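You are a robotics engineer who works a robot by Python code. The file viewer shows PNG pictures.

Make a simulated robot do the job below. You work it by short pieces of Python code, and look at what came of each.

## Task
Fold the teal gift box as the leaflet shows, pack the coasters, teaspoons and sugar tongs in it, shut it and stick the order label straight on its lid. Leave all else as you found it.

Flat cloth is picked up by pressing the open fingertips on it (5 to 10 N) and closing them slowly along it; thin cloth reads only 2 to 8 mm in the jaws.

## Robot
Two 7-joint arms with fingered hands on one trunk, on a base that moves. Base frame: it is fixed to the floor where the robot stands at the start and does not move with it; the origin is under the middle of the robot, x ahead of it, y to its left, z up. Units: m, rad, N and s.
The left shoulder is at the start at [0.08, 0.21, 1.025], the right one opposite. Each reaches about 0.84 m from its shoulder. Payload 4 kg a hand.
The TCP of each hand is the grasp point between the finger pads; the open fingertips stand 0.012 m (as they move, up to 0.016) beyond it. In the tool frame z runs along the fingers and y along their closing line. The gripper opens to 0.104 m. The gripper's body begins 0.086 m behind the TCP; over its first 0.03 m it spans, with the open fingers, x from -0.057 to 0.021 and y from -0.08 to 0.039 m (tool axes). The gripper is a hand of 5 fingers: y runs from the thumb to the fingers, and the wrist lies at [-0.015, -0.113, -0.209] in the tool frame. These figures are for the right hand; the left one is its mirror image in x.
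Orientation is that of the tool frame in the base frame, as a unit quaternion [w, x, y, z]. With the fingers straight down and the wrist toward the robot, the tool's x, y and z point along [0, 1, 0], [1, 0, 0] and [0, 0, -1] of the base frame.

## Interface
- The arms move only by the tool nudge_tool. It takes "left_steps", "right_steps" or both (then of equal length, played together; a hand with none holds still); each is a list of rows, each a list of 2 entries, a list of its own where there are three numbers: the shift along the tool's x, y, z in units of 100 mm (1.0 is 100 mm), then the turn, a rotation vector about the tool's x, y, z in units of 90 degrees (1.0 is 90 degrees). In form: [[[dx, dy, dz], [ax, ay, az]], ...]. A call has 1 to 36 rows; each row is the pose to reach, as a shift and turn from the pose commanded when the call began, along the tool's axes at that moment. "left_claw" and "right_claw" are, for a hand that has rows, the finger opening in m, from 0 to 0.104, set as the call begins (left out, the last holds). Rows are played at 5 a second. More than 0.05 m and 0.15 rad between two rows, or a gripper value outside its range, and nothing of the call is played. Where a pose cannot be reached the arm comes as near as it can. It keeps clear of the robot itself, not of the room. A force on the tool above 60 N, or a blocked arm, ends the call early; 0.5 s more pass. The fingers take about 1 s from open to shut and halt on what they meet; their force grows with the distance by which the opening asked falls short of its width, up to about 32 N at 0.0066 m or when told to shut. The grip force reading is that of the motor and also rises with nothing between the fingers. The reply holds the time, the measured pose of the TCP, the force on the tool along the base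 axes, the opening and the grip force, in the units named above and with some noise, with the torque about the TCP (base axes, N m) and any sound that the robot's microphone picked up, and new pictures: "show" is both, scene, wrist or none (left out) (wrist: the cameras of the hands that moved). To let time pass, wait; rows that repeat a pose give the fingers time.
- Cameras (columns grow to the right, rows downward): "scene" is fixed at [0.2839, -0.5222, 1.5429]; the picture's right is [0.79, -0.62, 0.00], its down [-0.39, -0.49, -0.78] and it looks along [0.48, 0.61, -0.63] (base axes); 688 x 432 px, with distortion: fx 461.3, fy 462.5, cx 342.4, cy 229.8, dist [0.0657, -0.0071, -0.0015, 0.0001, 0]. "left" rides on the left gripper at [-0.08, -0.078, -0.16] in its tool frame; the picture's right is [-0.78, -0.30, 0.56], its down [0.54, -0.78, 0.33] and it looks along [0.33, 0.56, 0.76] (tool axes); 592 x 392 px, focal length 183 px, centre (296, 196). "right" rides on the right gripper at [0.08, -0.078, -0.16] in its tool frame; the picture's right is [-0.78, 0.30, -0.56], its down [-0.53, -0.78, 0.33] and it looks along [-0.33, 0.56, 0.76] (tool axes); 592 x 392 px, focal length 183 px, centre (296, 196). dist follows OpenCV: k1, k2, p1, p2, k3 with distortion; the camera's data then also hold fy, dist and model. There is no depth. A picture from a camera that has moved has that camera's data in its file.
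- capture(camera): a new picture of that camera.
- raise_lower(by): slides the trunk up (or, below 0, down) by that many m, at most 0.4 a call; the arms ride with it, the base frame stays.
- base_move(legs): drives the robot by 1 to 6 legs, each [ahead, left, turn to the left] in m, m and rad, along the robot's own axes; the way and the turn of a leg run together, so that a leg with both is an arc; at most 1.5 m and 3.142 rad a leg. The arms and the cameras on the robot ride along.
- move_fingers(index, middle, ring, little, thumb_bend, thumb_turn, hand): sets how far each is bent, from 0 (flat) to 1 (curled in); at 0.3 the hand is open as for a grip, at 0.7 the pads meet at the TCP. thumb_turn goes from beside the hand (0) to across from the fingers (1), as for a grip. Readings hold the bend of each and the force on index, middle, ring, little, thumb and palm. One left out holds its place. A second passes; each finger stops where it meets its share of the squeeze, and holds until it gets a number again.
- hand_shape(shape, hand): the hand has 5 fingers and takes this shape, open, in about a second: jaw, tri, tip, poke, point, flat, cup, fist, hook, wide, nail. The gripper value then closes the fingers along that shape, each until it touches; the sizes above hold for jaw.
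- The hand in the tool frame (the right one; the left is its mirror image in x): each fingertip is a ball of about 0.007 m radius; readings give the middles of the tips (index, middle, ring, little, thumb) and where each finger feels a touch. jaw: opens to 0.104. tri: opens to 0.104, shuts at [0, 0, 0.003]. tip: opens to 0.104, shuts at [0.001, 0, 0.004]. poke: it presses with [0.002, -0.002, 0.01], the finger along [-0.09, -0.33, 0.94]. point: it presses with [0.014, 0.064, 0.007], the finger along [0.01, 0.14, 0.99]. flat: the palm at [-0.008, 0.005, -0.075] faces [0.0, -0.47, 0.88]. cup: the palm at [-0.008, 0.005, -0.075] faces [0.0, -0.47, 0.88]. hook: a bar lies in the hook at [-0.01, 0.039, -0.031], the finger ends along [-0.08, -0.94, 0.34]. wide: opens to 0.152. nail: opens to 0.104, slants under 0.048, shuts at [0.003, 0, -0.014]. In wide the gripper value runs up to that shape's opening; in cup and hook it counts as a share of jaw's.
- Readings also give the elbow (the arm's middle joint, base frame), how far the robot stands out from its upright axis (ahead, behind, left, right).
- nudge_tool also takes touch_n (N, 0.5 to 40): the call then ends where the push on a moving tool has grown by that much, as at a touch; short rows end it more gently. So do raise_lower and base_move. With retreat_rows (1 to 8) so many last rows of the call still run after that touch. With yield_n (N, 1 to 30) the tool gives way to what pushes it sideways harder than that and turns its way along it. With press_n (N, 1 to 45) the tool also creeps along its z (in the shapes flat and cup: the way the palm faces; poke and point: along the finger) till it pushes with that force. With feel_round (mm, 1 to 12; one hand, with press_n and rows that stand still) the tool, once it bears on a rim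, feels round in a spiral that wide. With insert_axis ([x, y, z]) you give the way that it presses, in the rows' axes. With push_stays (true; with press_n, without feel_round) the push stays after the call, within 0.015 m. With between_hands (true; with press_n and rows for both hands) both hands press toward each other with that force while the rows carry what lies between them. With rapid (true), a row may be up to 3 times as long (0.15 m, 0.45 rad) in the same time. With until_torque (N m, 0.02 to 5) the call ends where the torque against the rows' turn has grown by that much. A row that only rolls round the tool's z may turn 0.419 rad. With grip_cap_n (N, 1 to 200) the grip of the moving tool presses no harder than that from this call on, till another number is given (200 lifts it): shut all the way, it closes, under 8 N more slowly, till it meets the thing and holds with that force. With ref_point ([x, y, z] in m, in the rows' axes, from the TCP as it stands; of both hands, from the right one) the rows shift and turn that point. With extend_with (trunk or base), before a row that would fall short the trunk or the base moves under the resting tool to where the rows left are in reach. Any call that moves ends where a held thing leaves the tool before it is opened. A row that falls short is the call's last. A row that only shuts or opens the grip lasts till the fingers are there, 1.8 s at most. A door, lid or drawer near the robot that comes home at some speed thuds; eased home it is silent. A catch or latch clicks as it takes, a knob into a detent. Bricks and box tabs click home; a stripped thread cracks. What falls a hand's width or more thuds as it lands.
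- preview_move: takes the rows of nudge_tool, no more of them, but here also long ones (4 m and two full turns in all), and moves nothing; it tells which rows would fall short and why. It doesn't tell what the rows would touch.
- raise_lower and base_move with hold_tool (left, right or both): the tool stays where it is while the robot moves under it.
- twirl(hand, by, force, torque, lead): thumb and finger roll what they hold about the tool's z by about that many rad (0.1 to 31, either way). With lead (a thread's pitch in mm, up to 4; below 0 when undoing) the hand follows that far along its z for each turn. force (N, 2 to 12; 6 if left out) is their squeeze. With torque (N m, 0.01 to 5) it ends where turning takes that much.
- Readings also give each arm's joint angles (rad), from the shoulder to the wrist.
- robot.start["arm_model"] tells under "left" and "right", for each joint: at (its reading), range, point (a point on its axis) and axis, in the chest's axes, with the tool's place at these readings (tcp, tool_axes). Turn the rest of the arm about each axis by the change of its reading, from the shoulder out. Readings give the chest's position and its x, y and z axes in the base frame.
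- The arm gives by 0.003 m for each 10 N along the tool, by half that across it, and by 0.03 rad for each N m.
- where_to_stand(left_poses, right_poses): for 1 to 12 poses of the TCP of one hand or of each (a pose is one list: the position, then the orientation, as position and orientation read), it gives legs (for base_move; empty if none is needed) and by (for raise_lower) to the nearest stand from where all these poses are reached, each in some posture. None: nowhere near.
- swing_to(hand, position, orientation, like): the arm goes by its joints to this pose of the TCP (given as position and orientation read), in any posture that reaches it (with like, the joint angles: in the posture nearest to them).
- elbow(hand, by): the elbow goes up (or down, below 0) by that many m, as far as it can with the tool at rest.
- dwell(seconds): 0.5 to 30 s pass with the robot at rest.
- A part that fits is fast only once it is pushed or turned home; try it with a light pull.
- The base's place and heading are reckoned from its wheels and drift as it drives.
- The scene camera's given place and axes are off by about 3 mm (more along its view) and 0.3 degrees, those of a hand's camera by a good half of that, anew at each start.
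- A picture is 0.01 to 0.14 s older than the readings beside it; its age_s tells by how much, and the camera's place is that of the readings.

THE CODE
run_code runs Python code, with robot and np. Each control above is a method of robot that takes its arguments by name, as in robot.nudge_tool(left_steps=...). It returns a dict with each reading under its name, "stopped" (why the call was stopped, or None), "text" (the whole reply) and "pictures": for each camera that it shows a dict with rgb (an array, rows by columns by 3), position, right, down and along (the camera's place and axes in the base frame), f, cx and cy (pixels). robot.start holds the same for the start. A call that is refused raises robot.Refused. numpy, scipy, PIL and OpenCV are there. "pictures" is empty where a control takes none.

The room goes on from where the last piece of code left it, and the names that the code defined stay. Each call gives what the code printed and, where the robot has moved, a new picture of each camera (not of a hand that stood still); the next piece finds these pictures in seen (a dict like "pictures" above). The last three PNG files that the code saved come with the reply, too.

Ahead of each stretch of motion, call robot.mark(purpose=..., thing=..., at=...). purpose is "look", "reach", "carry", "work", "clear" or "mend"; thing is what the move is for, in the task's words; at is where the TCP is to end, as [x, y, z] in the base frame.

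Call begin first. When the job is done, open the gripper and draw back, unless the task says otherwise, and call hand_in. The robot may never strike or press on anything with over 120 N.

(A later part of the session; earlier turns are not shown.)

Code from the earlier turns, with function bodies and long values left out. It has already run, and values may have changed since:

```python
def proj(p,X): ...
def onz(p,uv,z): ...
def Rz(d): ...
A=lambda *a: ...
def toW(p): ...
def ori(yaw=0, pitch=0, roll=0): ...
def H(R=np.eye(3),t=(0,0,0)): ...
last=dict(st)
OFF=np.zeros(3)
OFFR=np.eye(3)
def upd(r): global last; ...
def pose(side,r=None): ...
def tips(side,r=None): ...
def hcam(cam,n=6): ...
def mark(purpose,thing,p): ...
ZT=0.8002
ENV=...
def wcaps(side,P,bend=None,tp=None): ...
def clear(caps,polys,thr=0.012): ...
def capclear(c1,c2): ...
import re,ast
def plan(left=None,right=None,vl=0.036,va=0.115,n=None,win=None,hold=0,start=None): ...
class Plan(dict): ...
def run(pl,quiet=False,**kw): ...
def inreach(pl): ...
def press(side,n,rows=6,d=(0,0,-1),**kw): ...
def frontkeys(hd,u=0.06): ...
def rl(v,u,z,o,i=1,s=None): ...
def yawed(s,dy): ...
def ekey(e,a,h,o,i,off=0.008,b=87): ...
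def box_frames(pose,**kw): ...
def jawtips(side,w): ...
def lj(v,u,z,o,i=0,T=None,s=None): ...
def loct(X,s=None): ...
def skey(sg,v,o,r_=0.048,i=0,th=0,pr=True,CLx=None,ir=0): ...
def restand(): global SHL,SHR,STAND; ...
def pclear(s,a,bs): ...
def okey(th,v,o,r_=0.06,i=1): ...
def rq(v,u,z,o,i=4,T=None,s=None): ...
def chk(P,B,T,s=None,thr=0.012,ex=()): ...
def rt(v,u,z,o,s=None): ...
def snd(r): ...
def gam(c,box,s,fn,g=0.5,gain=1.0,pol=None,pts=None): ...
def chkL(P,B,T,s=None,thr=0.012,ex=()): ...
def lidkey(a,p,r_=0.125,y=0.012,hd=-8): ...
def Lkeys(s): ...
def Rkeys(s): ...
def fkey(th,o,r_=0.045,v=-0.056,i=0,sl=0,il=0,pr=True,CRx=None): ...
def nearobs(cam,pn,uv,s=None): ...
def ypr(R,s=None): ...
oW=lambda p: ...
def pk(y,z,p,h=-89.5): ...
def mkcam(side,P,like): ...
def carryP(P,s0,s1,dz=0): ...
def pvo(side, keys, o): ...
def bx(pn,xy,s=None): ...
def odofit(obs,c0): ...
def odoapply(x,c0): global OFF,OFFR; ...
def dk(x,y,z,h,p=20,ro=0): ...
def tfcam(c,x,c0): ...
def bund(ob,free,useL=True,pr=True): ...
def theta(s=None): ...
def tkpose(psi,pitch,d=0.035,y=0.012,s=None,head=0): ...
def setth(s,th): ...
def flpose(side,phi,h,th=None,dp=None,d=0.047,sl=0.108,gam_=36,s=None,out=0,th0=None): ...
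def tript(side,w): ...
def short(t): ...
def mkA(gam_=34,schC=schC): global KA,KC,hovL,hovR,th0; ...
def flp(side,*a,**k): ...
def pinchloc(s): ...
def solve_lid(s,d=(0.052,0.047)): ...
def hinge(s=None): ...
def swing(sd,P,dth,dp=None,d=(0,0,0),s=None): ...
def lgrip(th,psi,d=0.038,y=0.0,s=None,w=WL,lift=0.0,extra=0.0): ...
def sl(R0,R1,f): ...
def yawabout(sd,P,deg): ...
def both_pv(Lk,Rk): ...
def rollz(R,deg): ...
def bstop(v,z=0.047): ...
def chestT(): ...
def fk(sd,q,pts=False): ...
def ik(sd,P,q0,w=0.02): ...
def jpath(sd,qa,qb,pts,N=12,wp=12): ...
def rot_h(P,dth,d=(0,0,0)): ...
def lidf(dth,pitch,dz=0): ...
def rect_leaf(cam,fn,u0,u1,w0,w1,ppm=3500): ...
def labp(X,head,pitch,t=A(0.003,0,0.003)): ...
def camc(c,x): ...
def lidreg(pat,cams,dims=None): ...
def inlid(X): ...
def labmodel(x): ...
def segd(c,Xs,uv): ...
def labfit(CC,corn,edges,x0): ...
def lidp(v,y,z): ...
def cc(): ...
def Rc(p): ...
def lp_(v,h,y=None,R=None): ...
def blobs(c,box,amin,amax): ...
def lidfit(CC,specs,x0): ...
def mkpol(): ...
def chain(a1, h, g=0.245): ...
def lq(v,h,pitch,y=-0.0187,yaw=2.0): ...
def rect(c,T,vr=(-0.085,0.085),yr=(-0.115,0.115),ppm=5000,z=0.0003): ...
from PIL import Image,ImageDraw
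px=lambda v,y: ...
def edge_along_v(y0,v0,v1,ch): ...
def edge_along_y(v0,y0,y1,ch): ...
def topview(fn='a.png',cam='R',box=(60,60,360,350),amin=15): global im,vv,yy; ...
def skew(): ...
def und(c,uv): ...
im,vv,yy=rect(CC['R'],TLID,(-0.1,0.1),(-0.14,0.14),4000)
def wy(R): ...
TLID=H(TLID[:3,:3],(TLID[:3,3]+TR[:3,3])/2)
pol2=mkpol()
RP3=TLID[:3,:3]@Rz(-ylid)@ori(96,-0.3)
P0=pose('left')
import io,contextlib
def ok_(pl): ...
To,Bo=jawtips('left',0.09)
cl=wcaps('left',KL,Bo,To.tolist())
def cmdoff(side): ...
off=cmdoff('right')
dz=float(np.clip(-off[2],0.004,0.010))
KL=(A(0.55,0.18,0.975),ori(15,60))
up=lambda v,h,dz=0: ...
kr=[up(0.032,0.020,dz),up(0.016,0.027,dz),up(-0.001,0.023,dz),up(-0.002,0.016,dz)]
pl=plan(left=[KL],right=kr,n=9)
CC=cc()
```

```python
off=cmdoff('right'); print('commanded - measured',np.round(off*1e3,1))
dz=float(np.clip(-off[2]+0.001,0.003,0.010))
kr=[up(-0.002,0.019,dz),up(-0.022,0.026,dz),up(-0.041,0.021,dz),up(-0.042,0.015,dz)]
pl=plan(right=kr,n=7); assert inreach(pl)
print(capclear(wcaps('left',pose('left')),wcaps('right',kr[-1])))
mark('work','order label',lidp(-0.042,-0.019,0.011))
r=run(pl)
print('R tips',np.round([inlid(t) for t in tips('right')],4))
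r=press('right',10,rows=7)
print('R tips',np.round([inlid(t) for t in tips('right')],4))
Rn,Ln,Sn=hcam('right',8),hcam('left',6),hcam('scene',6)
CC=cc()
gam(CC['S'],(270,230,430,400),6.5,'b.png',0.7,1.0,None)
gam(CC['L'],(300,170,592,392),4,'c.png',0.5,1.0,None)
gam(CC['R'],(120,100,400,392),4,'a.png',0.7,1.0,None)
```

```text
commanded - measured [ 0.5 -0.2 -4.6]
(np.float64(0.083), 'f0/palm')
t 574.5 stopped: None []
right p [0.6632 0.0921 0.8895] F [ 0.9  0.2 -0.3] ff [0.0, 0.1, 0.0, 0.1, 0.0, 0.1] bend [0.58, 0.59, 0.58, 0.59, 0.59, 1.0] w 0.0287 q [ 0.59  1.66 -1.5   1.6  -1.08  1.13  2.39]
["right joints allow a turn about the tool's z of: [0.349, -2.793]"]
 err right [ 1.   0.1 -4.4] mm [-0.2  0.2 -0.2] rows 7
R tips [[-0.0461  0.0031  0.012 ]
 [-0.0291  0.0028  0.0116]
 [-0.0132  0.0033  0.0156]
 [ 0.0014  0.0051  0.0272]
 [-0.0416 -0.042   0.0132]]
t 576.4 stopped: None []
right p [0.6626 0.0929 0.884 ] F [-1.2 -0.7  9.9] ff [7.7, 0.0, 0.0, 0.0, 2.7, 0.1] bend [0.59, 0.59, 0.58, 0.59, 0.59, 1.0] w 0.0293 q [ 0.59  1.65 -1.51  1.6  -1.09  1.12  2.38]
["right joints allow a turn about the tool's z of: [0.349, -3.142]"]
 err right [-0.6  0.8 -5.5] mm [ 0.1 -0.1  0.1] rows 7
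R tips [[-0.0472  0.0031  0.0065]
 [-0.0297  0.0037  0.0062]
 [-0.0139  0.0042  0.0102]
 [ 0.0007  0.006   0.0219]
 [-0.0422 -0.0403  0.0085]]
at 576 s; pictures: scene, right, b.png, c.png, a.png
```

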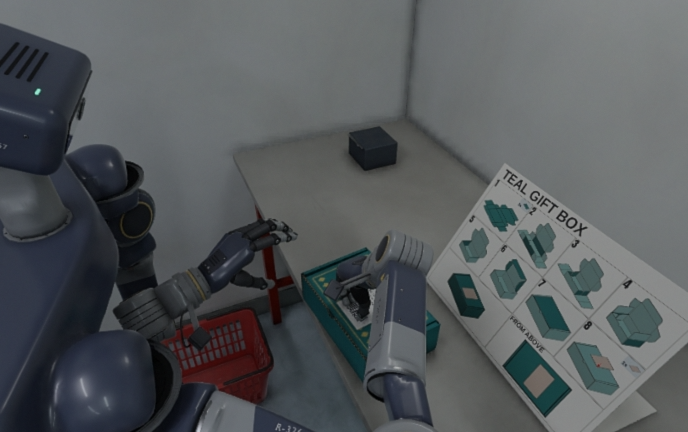

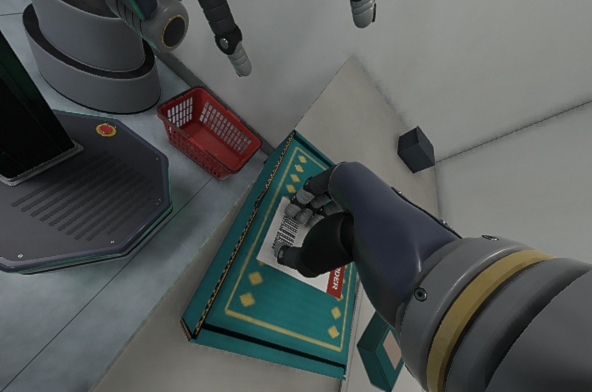

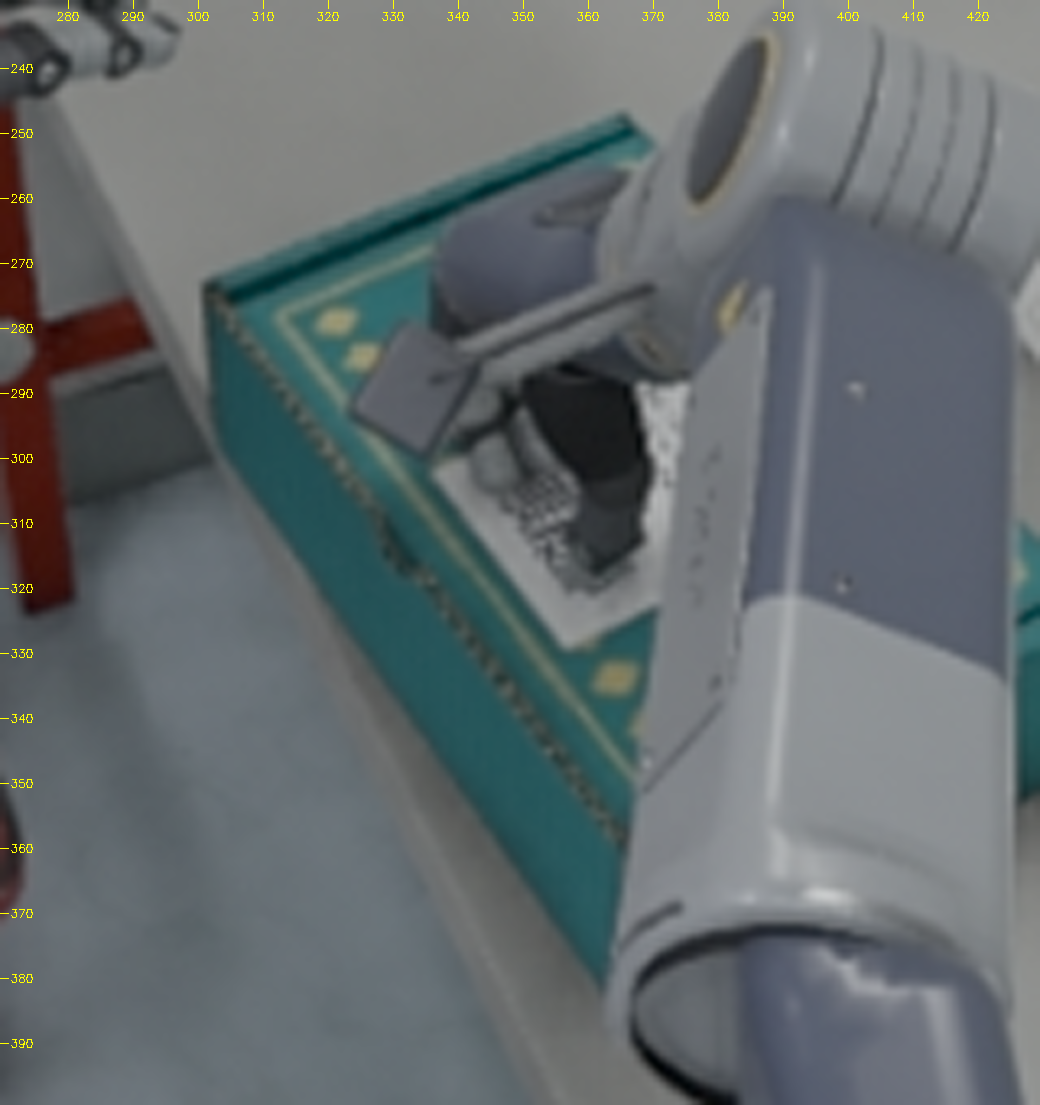

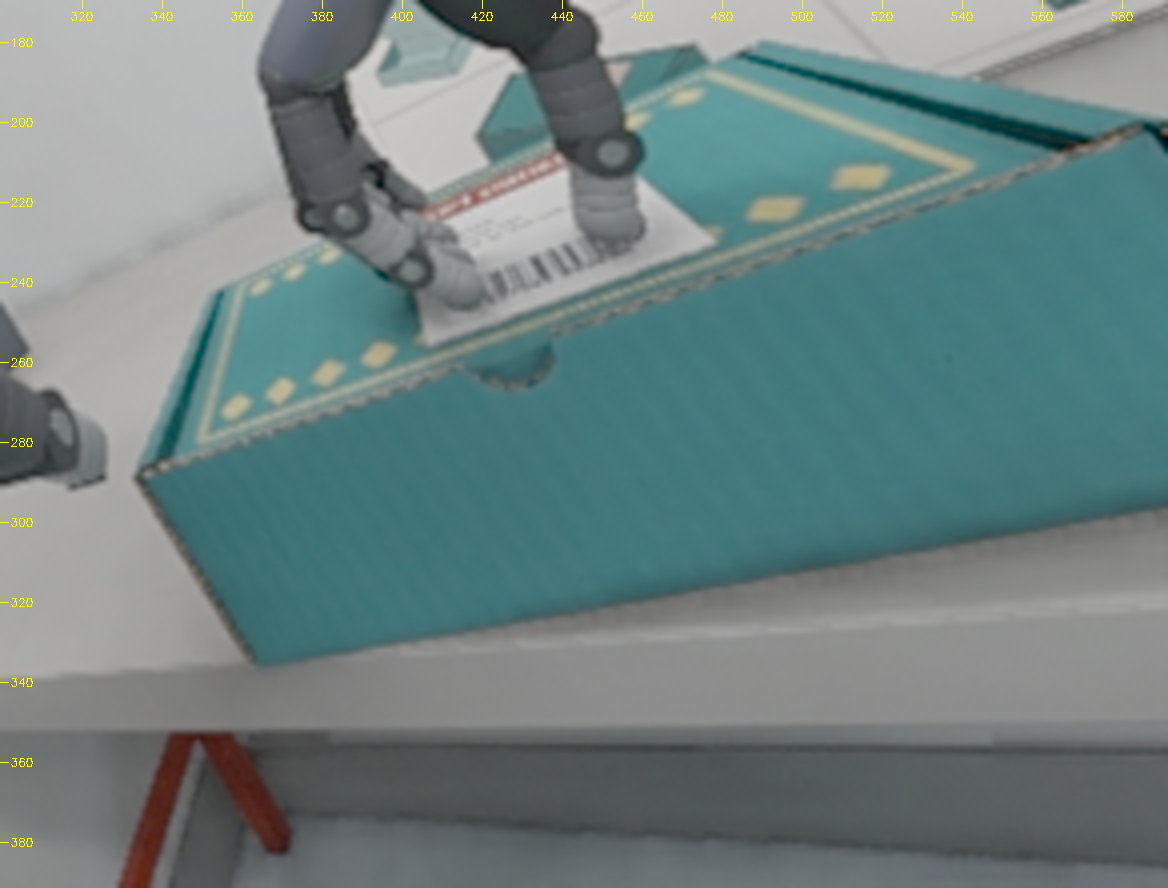

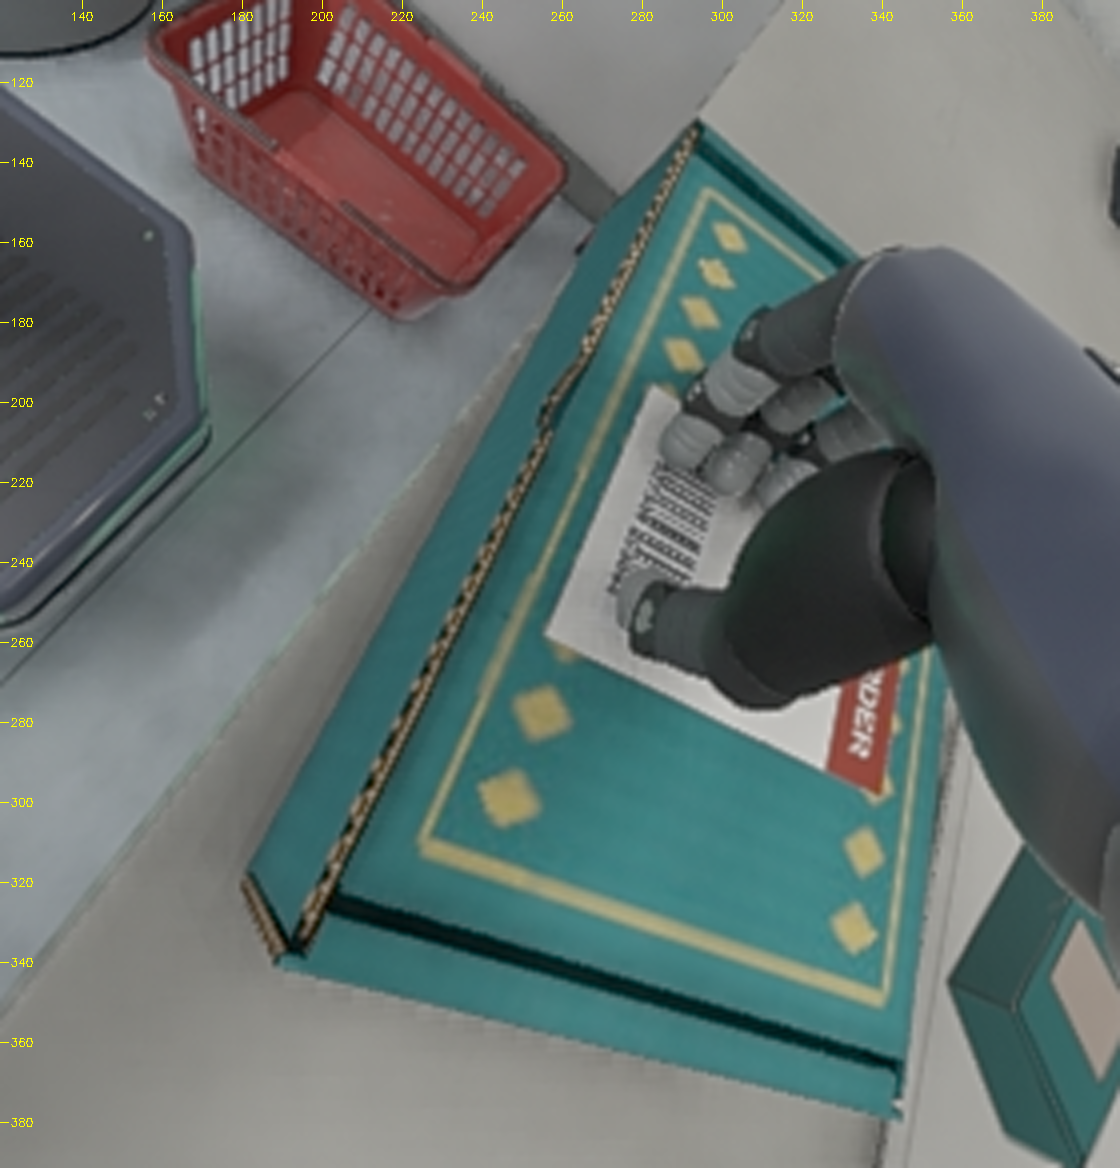

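```python
print('corner',np.round(onz(CC['S'],A(302.7,297.5),ZT)[0],4),np.round(onz(CC['L'],A(364,336),ZT)[0],4),'edge',np.round(onz(CC['L'],np.array([(330,338.3),(450,329.5)]),ZT),4))
tt=A(*last['left_fingertips'][4]); RLp=ori(6,60)
def th(v,h,y=0.022): return (lidp(v,y,h)-RLp@tt,RLp)
kl1=[th(-0.135,0.01,0.04),th(-0.104,-0.028)]
Pend=(kl1[-1][0]+A(0.041,0,0),RLp)
KR1=[up(-0.042,0.035),(lidp(-0.045,-0.07,0.085),ori(92,3))]
KR2=[(A(0.62,-0.10,1.01),ori(75,10))]
pl1=plan(left=kl1,right=KR1,n=11,win={'left':(0.15,1)})
print(inreach(pl1),[capclear(wcaps('left',a),wcaps('right',b))[0] for a,b in zip(pl1['left'],pl1['right'])])
pl2=plan(left=kl1+[Pend],right=KR1+KR2); print(inreach(pl2),len(pl2['left']))
for P in (kl1[-1],Pend):
    C=wcaps('left',P); print('lowest',min(min(a[2],b[2])-r for n,a,b,r in C)-ZT,'tips',np.round([inlid(P[0]+P[1]@A(*t)) for t in last['left_fingertips']],3).tolist())
for n,a,b,r in wcaps('left',kl1[-1]): print(n,np.round(inlid(a),3),np.round(inlid(b),3),r)
print(capclear(wcaps('left',Pend),wcaps('right',KR1[-1])))
```

```text
corner [0.6067 0.233  0.8002] [0.6064 0.2286 0.8002] edge [[0.6062 0.2888 0.8002]
 [0.6074 0.1254 0.8002]]
True [np.float64(0.088), np.float64(0.084), np.float64(0.072), np.float64(0.055), np.float64(0.044), np.float64(0.041), np.float64(0.037), np.float64(0.039), np.float64(0.044), np.float64(0.049), np.float64(0.052)]
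True 9
lowest 0.03591921713563806 tips [[-0.048, 0.015, 0.061], [-0.048, 0.033, 0.06], [-0.051, 0.048, 0.062], [-0.064, 0.064, 0.071], [-0.104, 0.022, -0.028]]
lowest 0.03591921713563806 tips [[-0.008, 0.01, 0.06], [-0.007, 0.028, 0.059], [-0.011, 0.043, 0.061], [-0.023, 0.059, 0.07], [-0.063, 0.017, -0.029]]
f0 [-0.122  0.015  0.082] [-0.084  0.014  0.071] 0.009
f0 [-0.084  0.014  0.071] [-0.061  0.015  0.065] 0.008
f0 [-0.061  0.015  0.065] [-0.048  0.015  0.061] 0.007
palm [-0.128  0.015  0.08 ] [-0.2    0.024  0.046] 0.0145
f1 [-0.124  0.034  0.085] [-0.084  0.033  0.073] 0.009
f1 [-0.084  0.033  0.073] [-0.062  0.033  0.065] 0.008
f1 [-0.062  0.033  0.065] [-0.048  0.033  0.06 ] 0.007
palm [-0.13   0.034  0.084] [-0.2    0.035  0.046] 0.0145
f2 [-0.126  0.052  0.084] [-0.087  0.05   0.073] 0.009
f2 [-0.087  0.05   0.073] [-0.065  0.049  0.066] 0.008
f2 [-0.065  0.049  0.066] [-0.051  0.048  0.062] 0.007
palm [-0.131  0.052  0.083] [-0.2    0.045  0.046] 0.0145
f3 [-0.131  0.069  0.081] [-0.097  0.067  0.074] 0.009
f3 [-0.097  0.067  0.074] [-0.076  0.065  0.072] 0.008
f3 [-0.076  0.065  0.072] [-0.064  0.064  0.071] 0.007
palm [-0.136  0.069  0.08 ] [-0.2    0.054  0.046] 0.0145
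th [-0.175  0.024  0.043] [-0.143  0.023  0.011] 0.015
th [-0.143  0.023  0.011] [-0.115  0.022 -0.017] 0.009
th [-0.115  0.022 -0.017] [-0.104  0.022 -0.028] 0.0075
flange [-0.232  0.04   0.04 ] [-0.261  0.041  0.037] 0.036
wrist [-0.315  0.067  0.031] [-0.316  0.017  0.032] 0.048
cam [-0.261 -0.055  0.036] [-0.276 -0.059  0.035] 0.021
(np.float64(0.043), 'f0/f0')
at 576 s; pictures: scene
```

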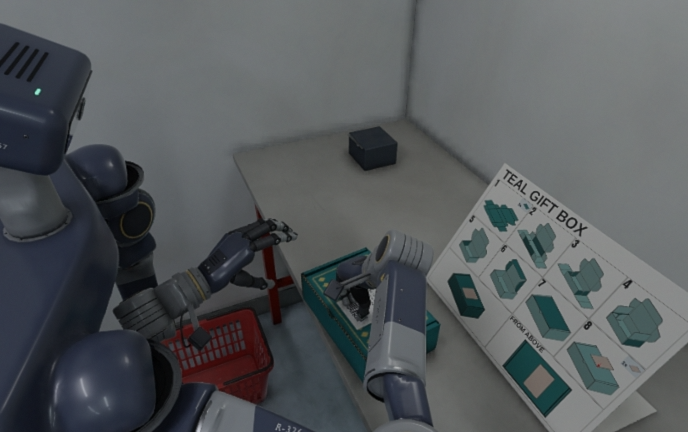

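```python
pa=plan(left=kl1,n=10,win={'left':(0.1,1)}); pb=plan(left=[Pend],n=7,start={'left':kl1[-1]})
KRm=KR1+[(A(0.645,-0.02,0.985),ori(85,6))]
pr_=plan(right=KRm,n=17,win={'right':(0,0.7)})
pl=Plan({'left':pa['left']+pb['left'],'right':pr_['right']}); pl.start={'left':pose('left'),'right':pose('right')}
print([capclear(wcaps('left',a),wcaps('right',b))[0] for a,b in zip(pl['left'],pl['right'])])
print(np.round([inlid(b[0]) for b in pl['right'][:6]],4))
assert inreach(pl)
mark('mend','teal gift box',Pend[0])
r=run(pl)
Rn,Ln,Sn=hcam('right',8),hcam('left',6),hcam('scene',6)
CC=cc()
gam(CC['S'],(270,230,470,400),5.5,'b.png',0.7,1.0,None)
```

```text
[np.float64(0.088), np.float64(0.077), np.float64(0.06), np.float64(0.052), np.float64(0.055), np.float64(0.059), np.float64(0.066), np.float64(0.074), np.float64(0.086), np.float64(0.1), np.float64(0.108), np.float64(0.109), np.float64(0.107), np.float64(0.104), np.float64(0.102), np.float64(0.1), np.float64(0.099)]
[[-0.0419 -0.0182  0.0147]
 [-0.042  -0.0185  0.026 ]
 [-0.0419 -0.0203  0.0409]
 [-0.0422 -0.0291  0.0547]
 [-0.0429 -0.0433  0.0673]
 [-0.044  -0.0594  0.0783]]
t 580.3 stopped: None []
left p [0.6621 0.1276 0.8905] F [-1.4  0.9 -0.6] ff [0.1, 0.0, 0.1, 0.0, 0.7, 0.0] bend [0.36, 0.35, 0.36, 0.36, 0.37, 0.98] w 0.0884 q [ 0.75  0.12 -1.88  2.02 -1.45 -1.27  1.18]
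right p [ 0.6435 -0.0196  0.9822] F [0.2 0.6 0.3] ff [0.1, 0.1, 0.1, 0.0, 0.1, 0.0] bend [0.58, 0.59, 0.58, 0.59, 0.58, 1.0] w 0.0304 q [ 1.01  1.73 -1.26  1.69 -0.86  1.31  2.38]
["left joints allow a turn about the tool's z of: [4.712, -0.698]", "right joints allow a turn about the tool's z of: [0.175, -1.396]"]
 err left [ 0.4 -0.2 -0.3] mm [ 0.2  0.2 -0.2] rows 17
 err right [-1.5  0.4 -2.8] mm [-0.3  0.   0.2] rows 17
at 580 s; pictures: scene, right, left, b.png
```

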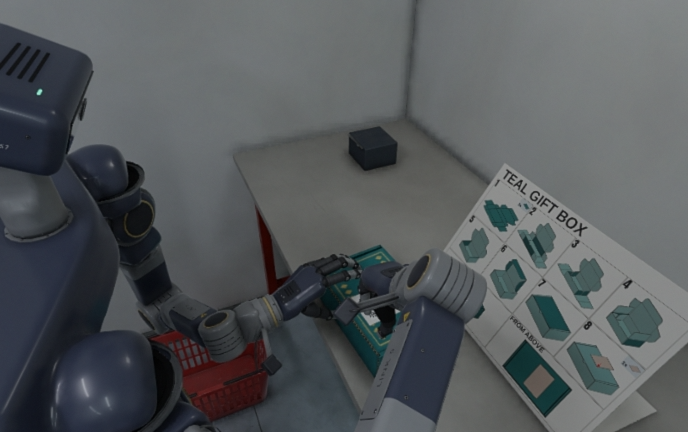

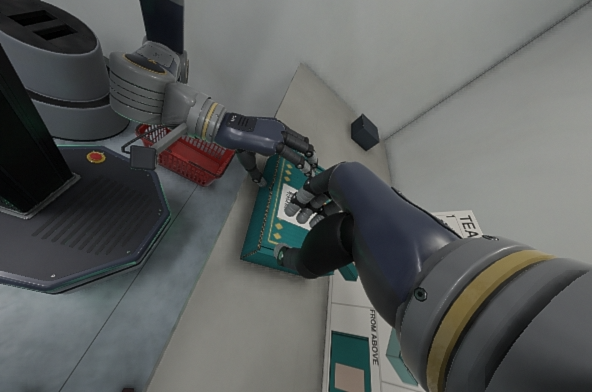

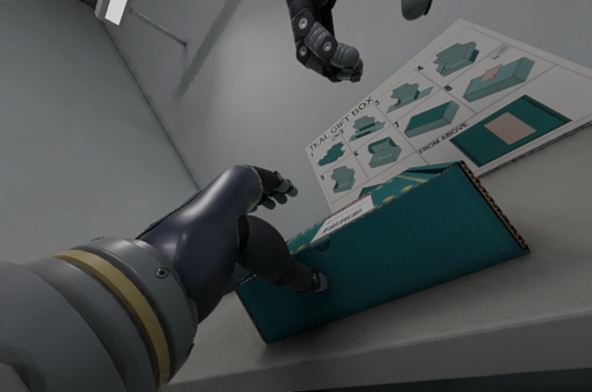

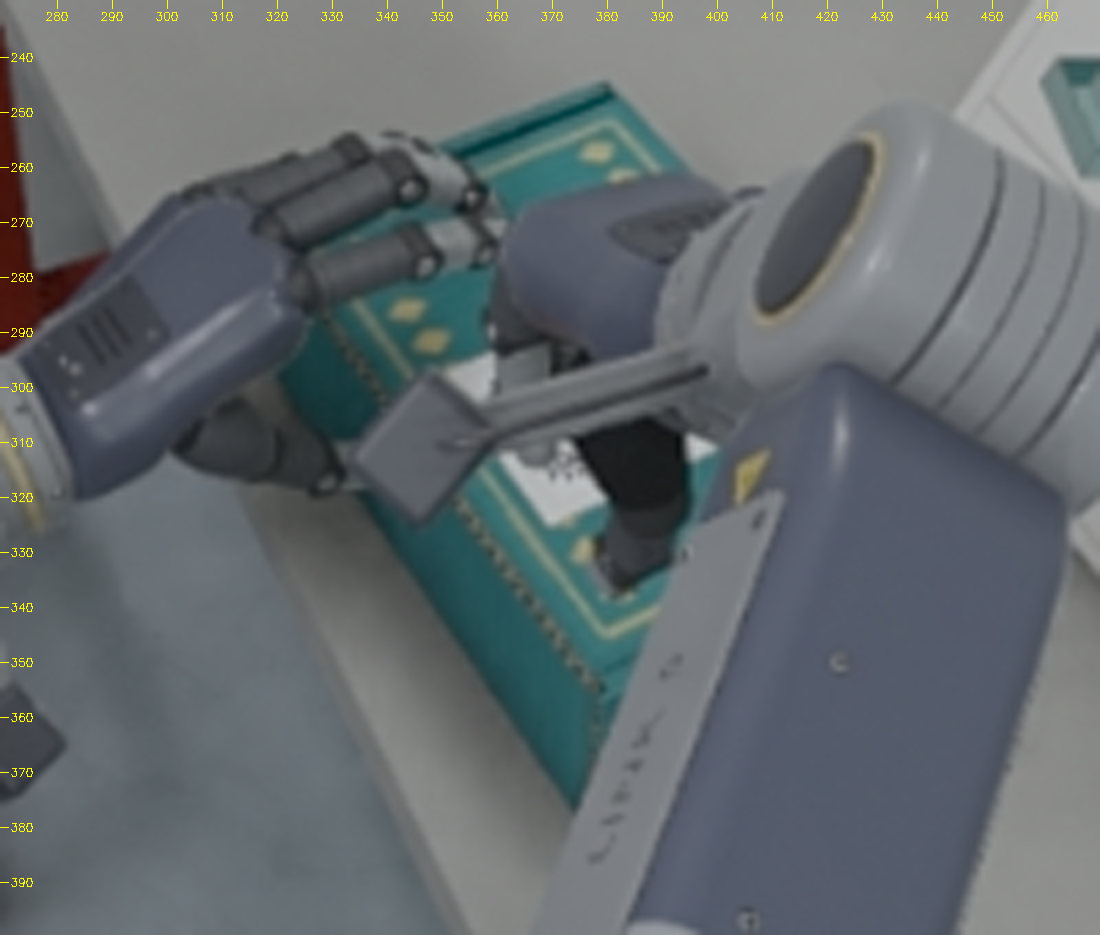

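```python
gam(Ln,(280,150,480,290),6,'c.png',0.5,1.0,None)
P0=pose('left')
klb=[(P0[0]+A(-0.04,0.003,0.008),P0[1]),(A(0.55,0.18,0.975),ori(15,60))]
for p,y,pt in (((0.55,-0.12,0.98),60,15),((0.55,-0.15,1.0),45,20),((0.53,-0.08,0.97),70,15),((0.58,-0.18,1.0),50,15),((0.52,-0.14,0.96),40,30)):
    K=(A(*p),ori(y,pt)); pl=plan(left=klb,right=[K]); 
    C=wcaps('right',K); print(p,y,pt,ok_(pl),len(pl['right']),'wrist px',np.round(proj(Sn,K[0]+K[1]@A(-0.015,-0.113,-0.209))[0]),'tcp px',np.round(proj(Sn,K[0])[0]), clear(C,ENV,0.05))
```

```text
(0.55, -0.12, 0.98) 60 15 True 6 wrist px [346. 459.] tcp px [347. 395.] {}
(0.55, -0.15, 1.0) 45 20 True 9 wrist px [300. 503.] tcp px [357. 406.] {}
(0.53, -0.08, 0.97) 70 15 True 6 wrist px [339. 429.] tcp px [322. 380.] {}
(0.58, -0.18, 1.0) 50 15 True 7 wrist px [378. 502.] tcp px [389. 417.] {}
(0.52, -0.14, 0.96) 40 30 True 10 wrist px [232. 570.] tcp px [332. 425.] {}
at 580 s; pictures: scene, c.png
```

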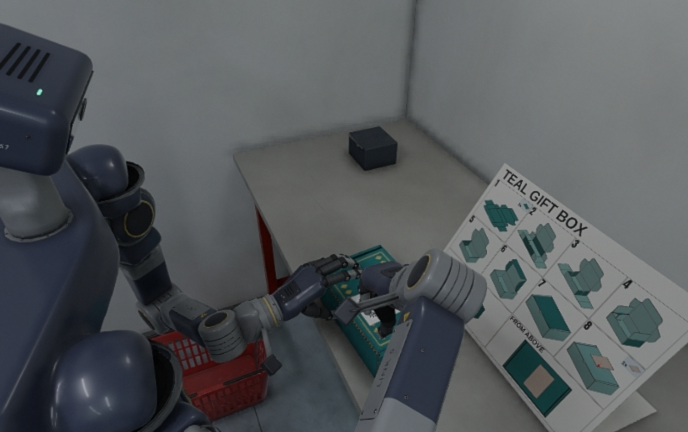

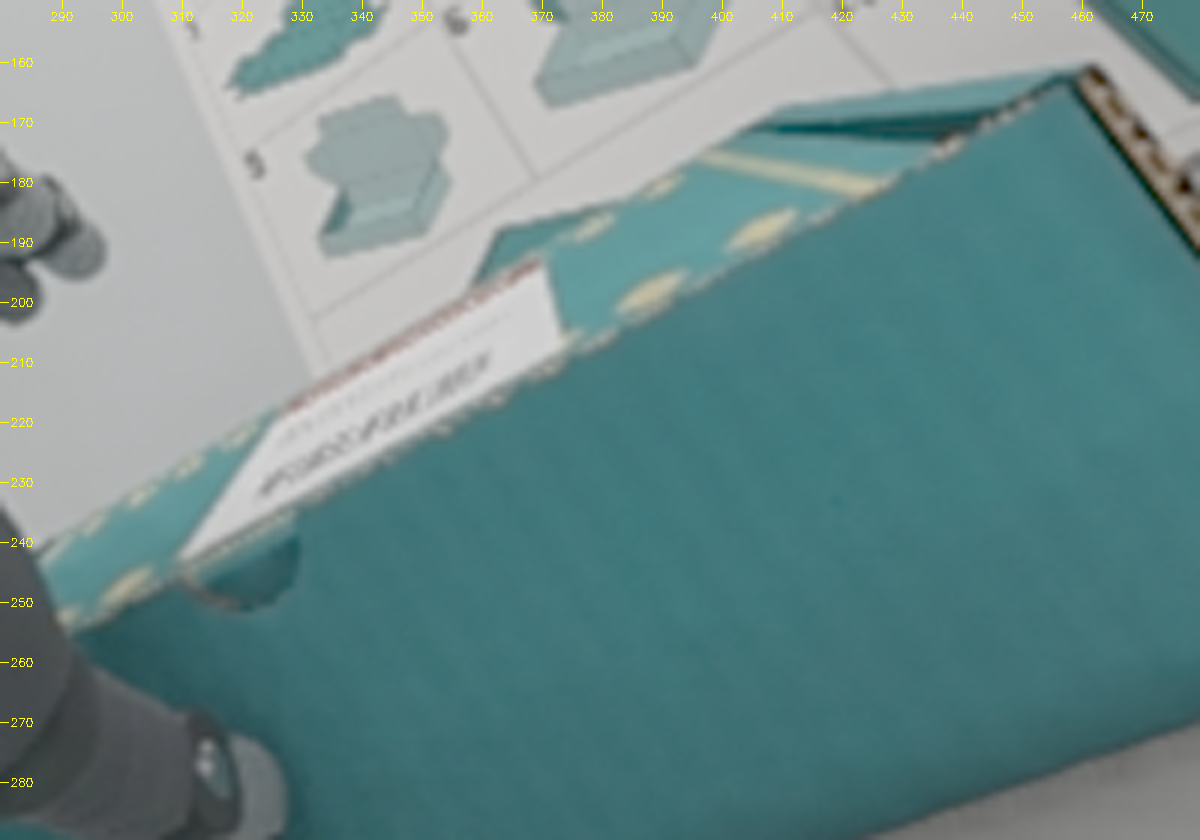

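```python
KRf=(A(0.55,-0.15,1.0),ori(48,18))
pl=plan(left=klb,right=[KRf],n=11); assert inreach(pl)
print(min(capclear(wcaps('left',a),wcaps('right',b))[0] for a,b in zip(pl['left'],pl['right'])))
mark('clear','teal gift box',klb[-1][0])
r=run(pl,right_claw=0.09)
Rn,Ln,Sn=hcam('right',8),hcam('left',8),hcam('scene',10)
CC=cc()
TLID=H(Rz(-3)@TLID[:3,:3],TLID[:3,3]+A(0.024,0,0))
TLID=lidfit(CC,(('S',(320,245,440,352),(5,60)),),[TLID[0,3]*1e3,TLID[1,3]*1e3,3.9]); pol2=mkpol()
TR=topview('a.png','S',(320,245,440,352),5)
gam(CC['S'],(290,225,470,395),6,'b.png',0.7,1.0,None)
gam(CC['L'],(310,150,592,360),4,'c.png',0.5,1.0,None)
```

```text
0.1
t 583.7 stopped: None []
left p [0.5496 0.1786 0.9749] F [ 0.1 -0.6  0.8] ff [0.0, 0.0, 0.0, 0.1, 0.1, 0.1] bend [0.36, 0.35, 0.36, 0.36, 0.35, 0.98] w 0.0911 q [ 0.68 -0.07 -2.17  2.31 -1.83 -1.59  0.8 ]
right p [ 0.5517 -0.1505  1.0001] F [-0.3  0.2  0.5] ff [0.0, 0.0, 0.0, 0.0, 0.1, 0.1] bend [0.35, 0.36, 0.36, 0.38, 0.35, 0.98] w 0.0911 q [ 1.86  1.46 -1.01  2.1  -0.88  1.26  2.63]
["left joints allow a turn about the tool's z of: [0.524, -0.698]", "right joints allow a turn about the tool's z of: [0.175, -1.92]"]
 err left [-0.4 -1.4 -0.1] mm [-0.4  0.1 -0.1] rows 11
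 err right [ 1.7 -0.5  0.1] mm [ 0.3  0.  -0.1] rows 11
all [730.1 114.8   5. ] 11 rms 0.17
S [730.1 114.8   5. ] 11
all [730.1 114.8   5. ] 11 rms 0.17
S [730.1 114.8   5. ] 11
at 584 s; pictures: scene, right, left, a.png, b.png, c.png
```

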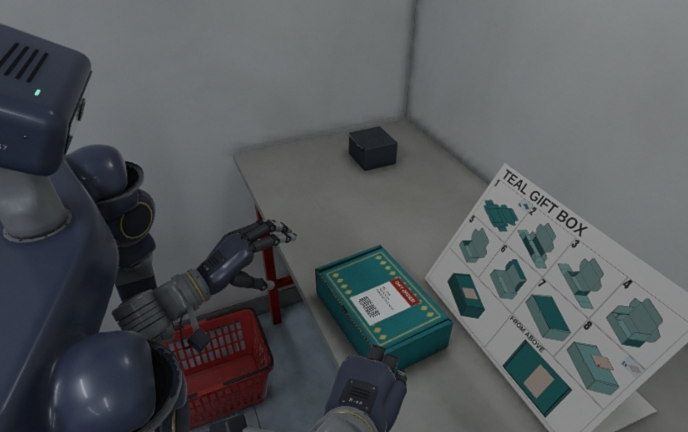

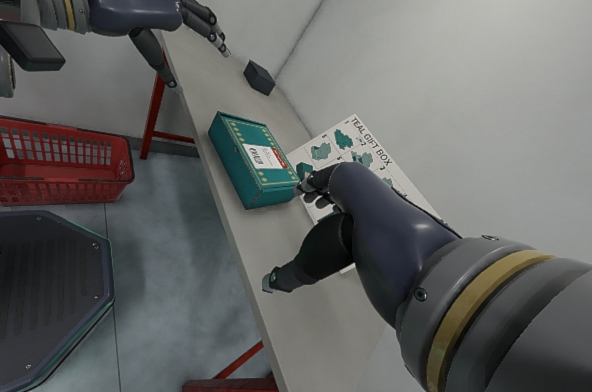

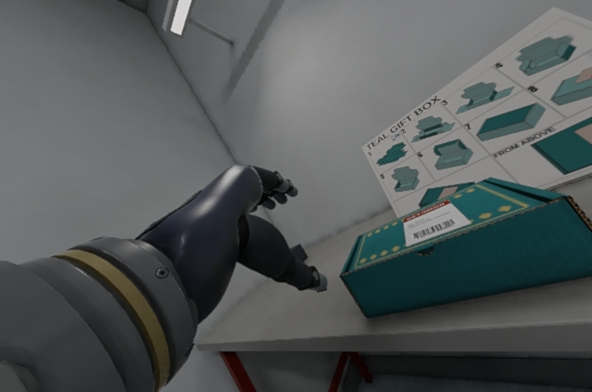

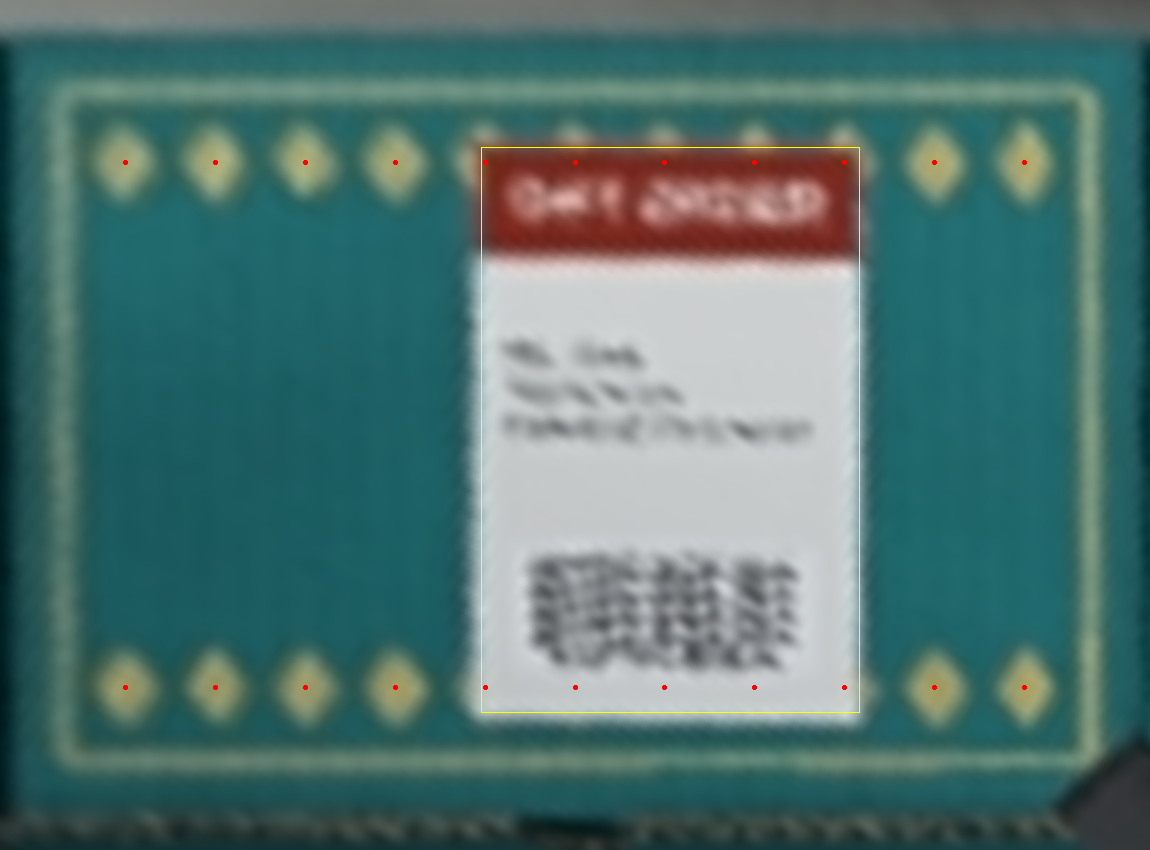

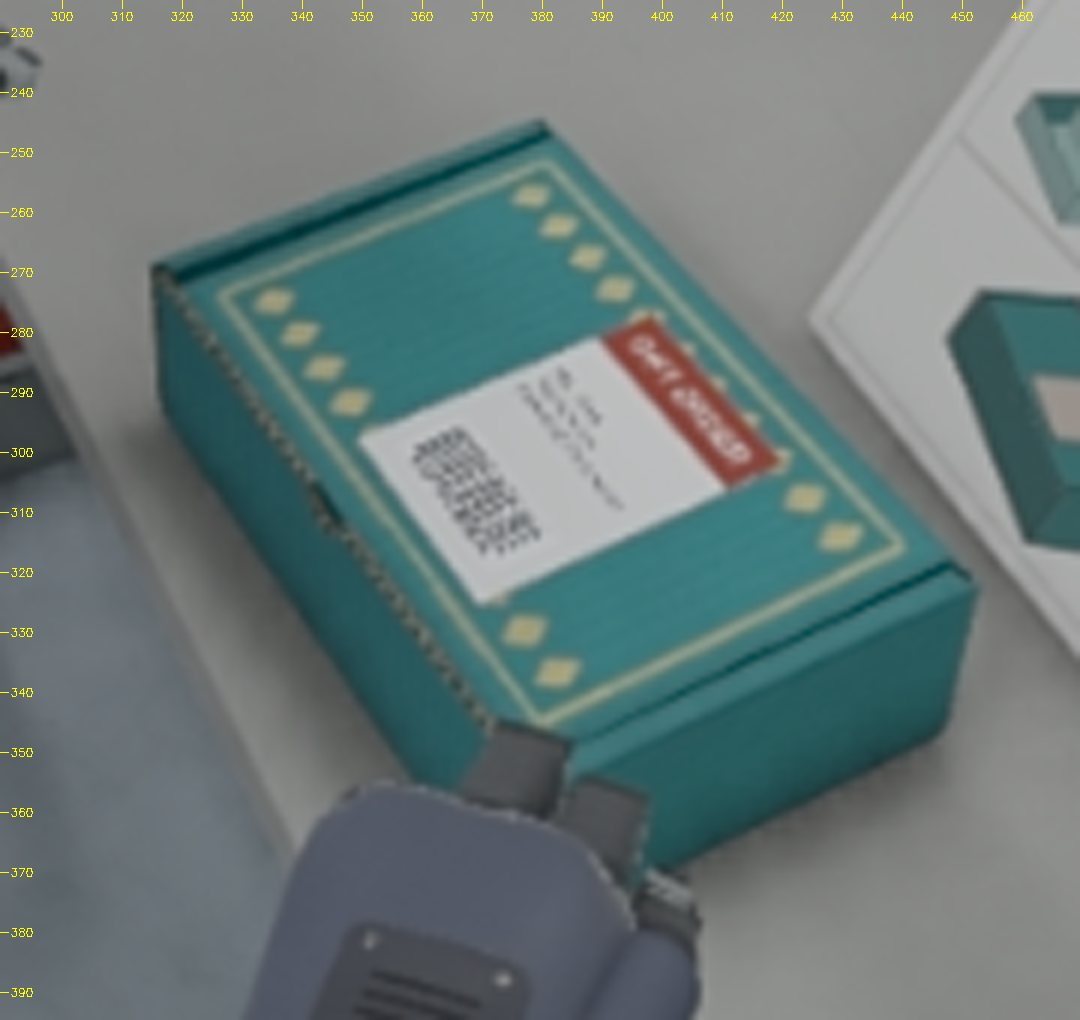

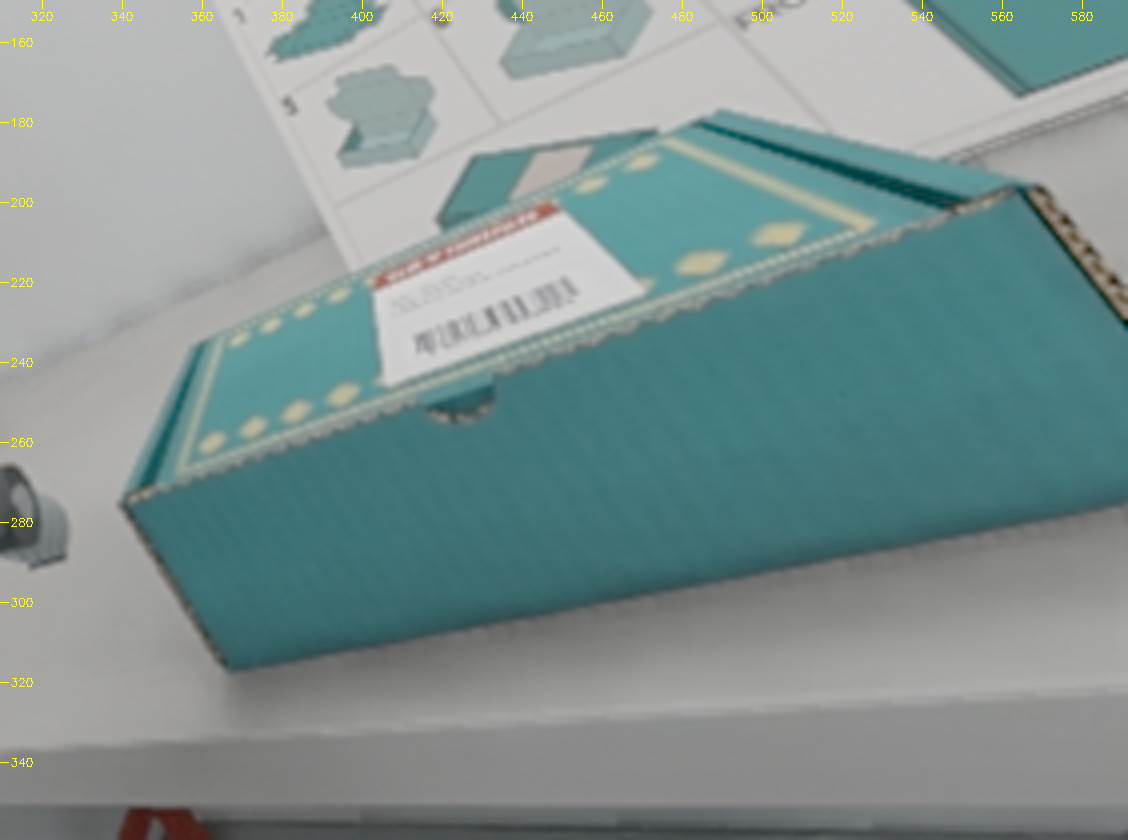

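```python
S1=Sn
r=upd(robot.dwell(seconds=3.0)); print(r['stopped'],[l for l in r['text'].split('\n') if 'sound' in l or 'hear' in l])
Sn=hcam('scene',10); CC=cc()
TR=topview('a.png','S',(320,245,440,352),5)
g=im[...,0]; vs=np.arange(-0.05,0.028,0.006)
for nm,a,b in (('left',0.012,0.026),('right',-0.064,-0.050)):
    e=np.array([edge_along_y(v,a,b,g) for v in vs]); print(nm,'edge y %.1f mm, skew %.2f deg'%(e.mean()*1e3,np.degrees(np.arctan(np.polyfit(vs,e,1)[0]))))
print('change in box region',np.abs(np.asarray(Sn['rgb'],float)-np.asarray(S1['rgb'],float))[245:345,315:455].mean().round(2))
s0=robot.start['pictures']['scene']['rgb']
Image.fromarray(np.clip(np.vstack([np.asarray(s0,float),np.asarray(Sn['rgb'],float)])*1.3,0,255).astype(np.uint8)).resize((1032,1296)).save('b.png')
```

```text
None []
all [730.  114.9   4.9] 12 rms 0.16
S [730.  114.9   4.9] 12
left edge y 20.4 mm, skew -0.51 deg
right edge y -57.2 mm, skew -0.14 deg
change in box region 0.27
at 587 s; pictures: scene, a.png, b.png
```

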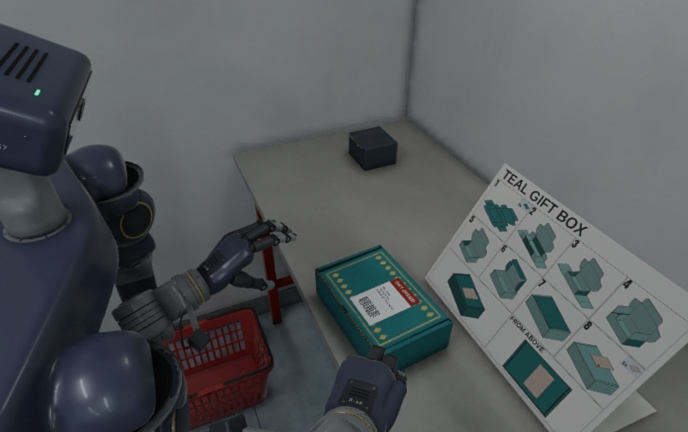

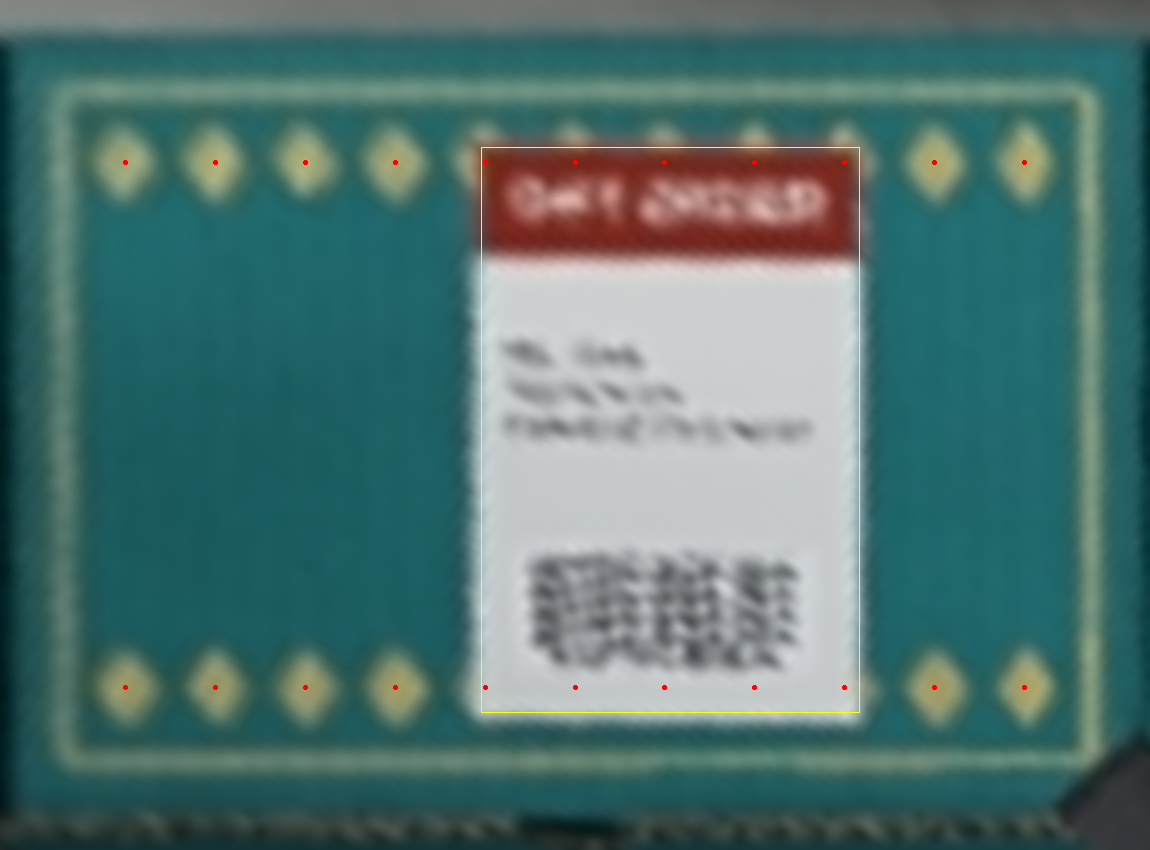

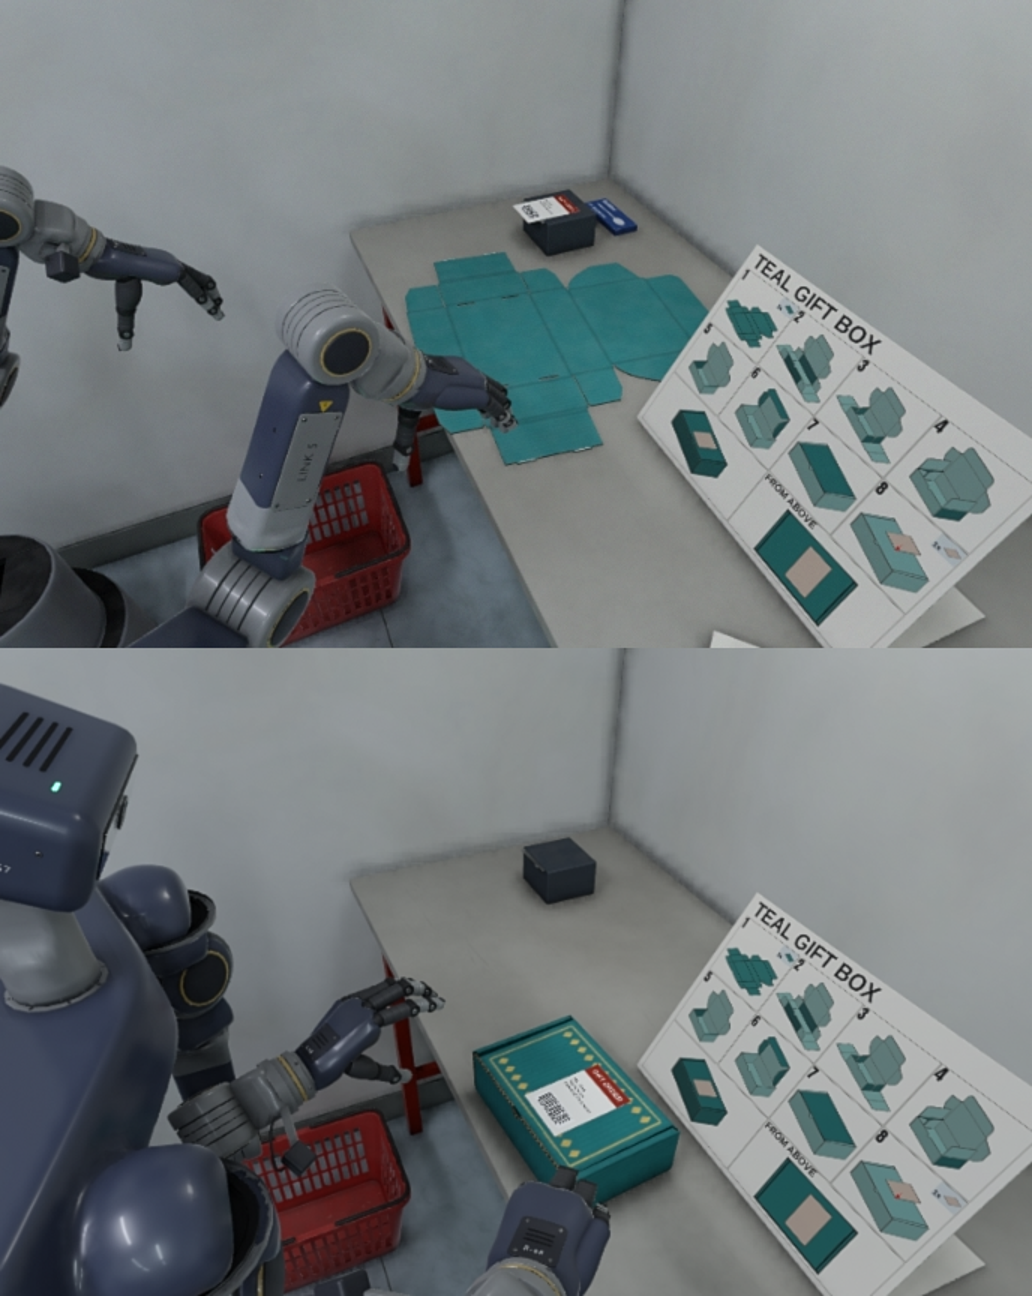

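Request:
hand_in()

```text
Handed in.
```

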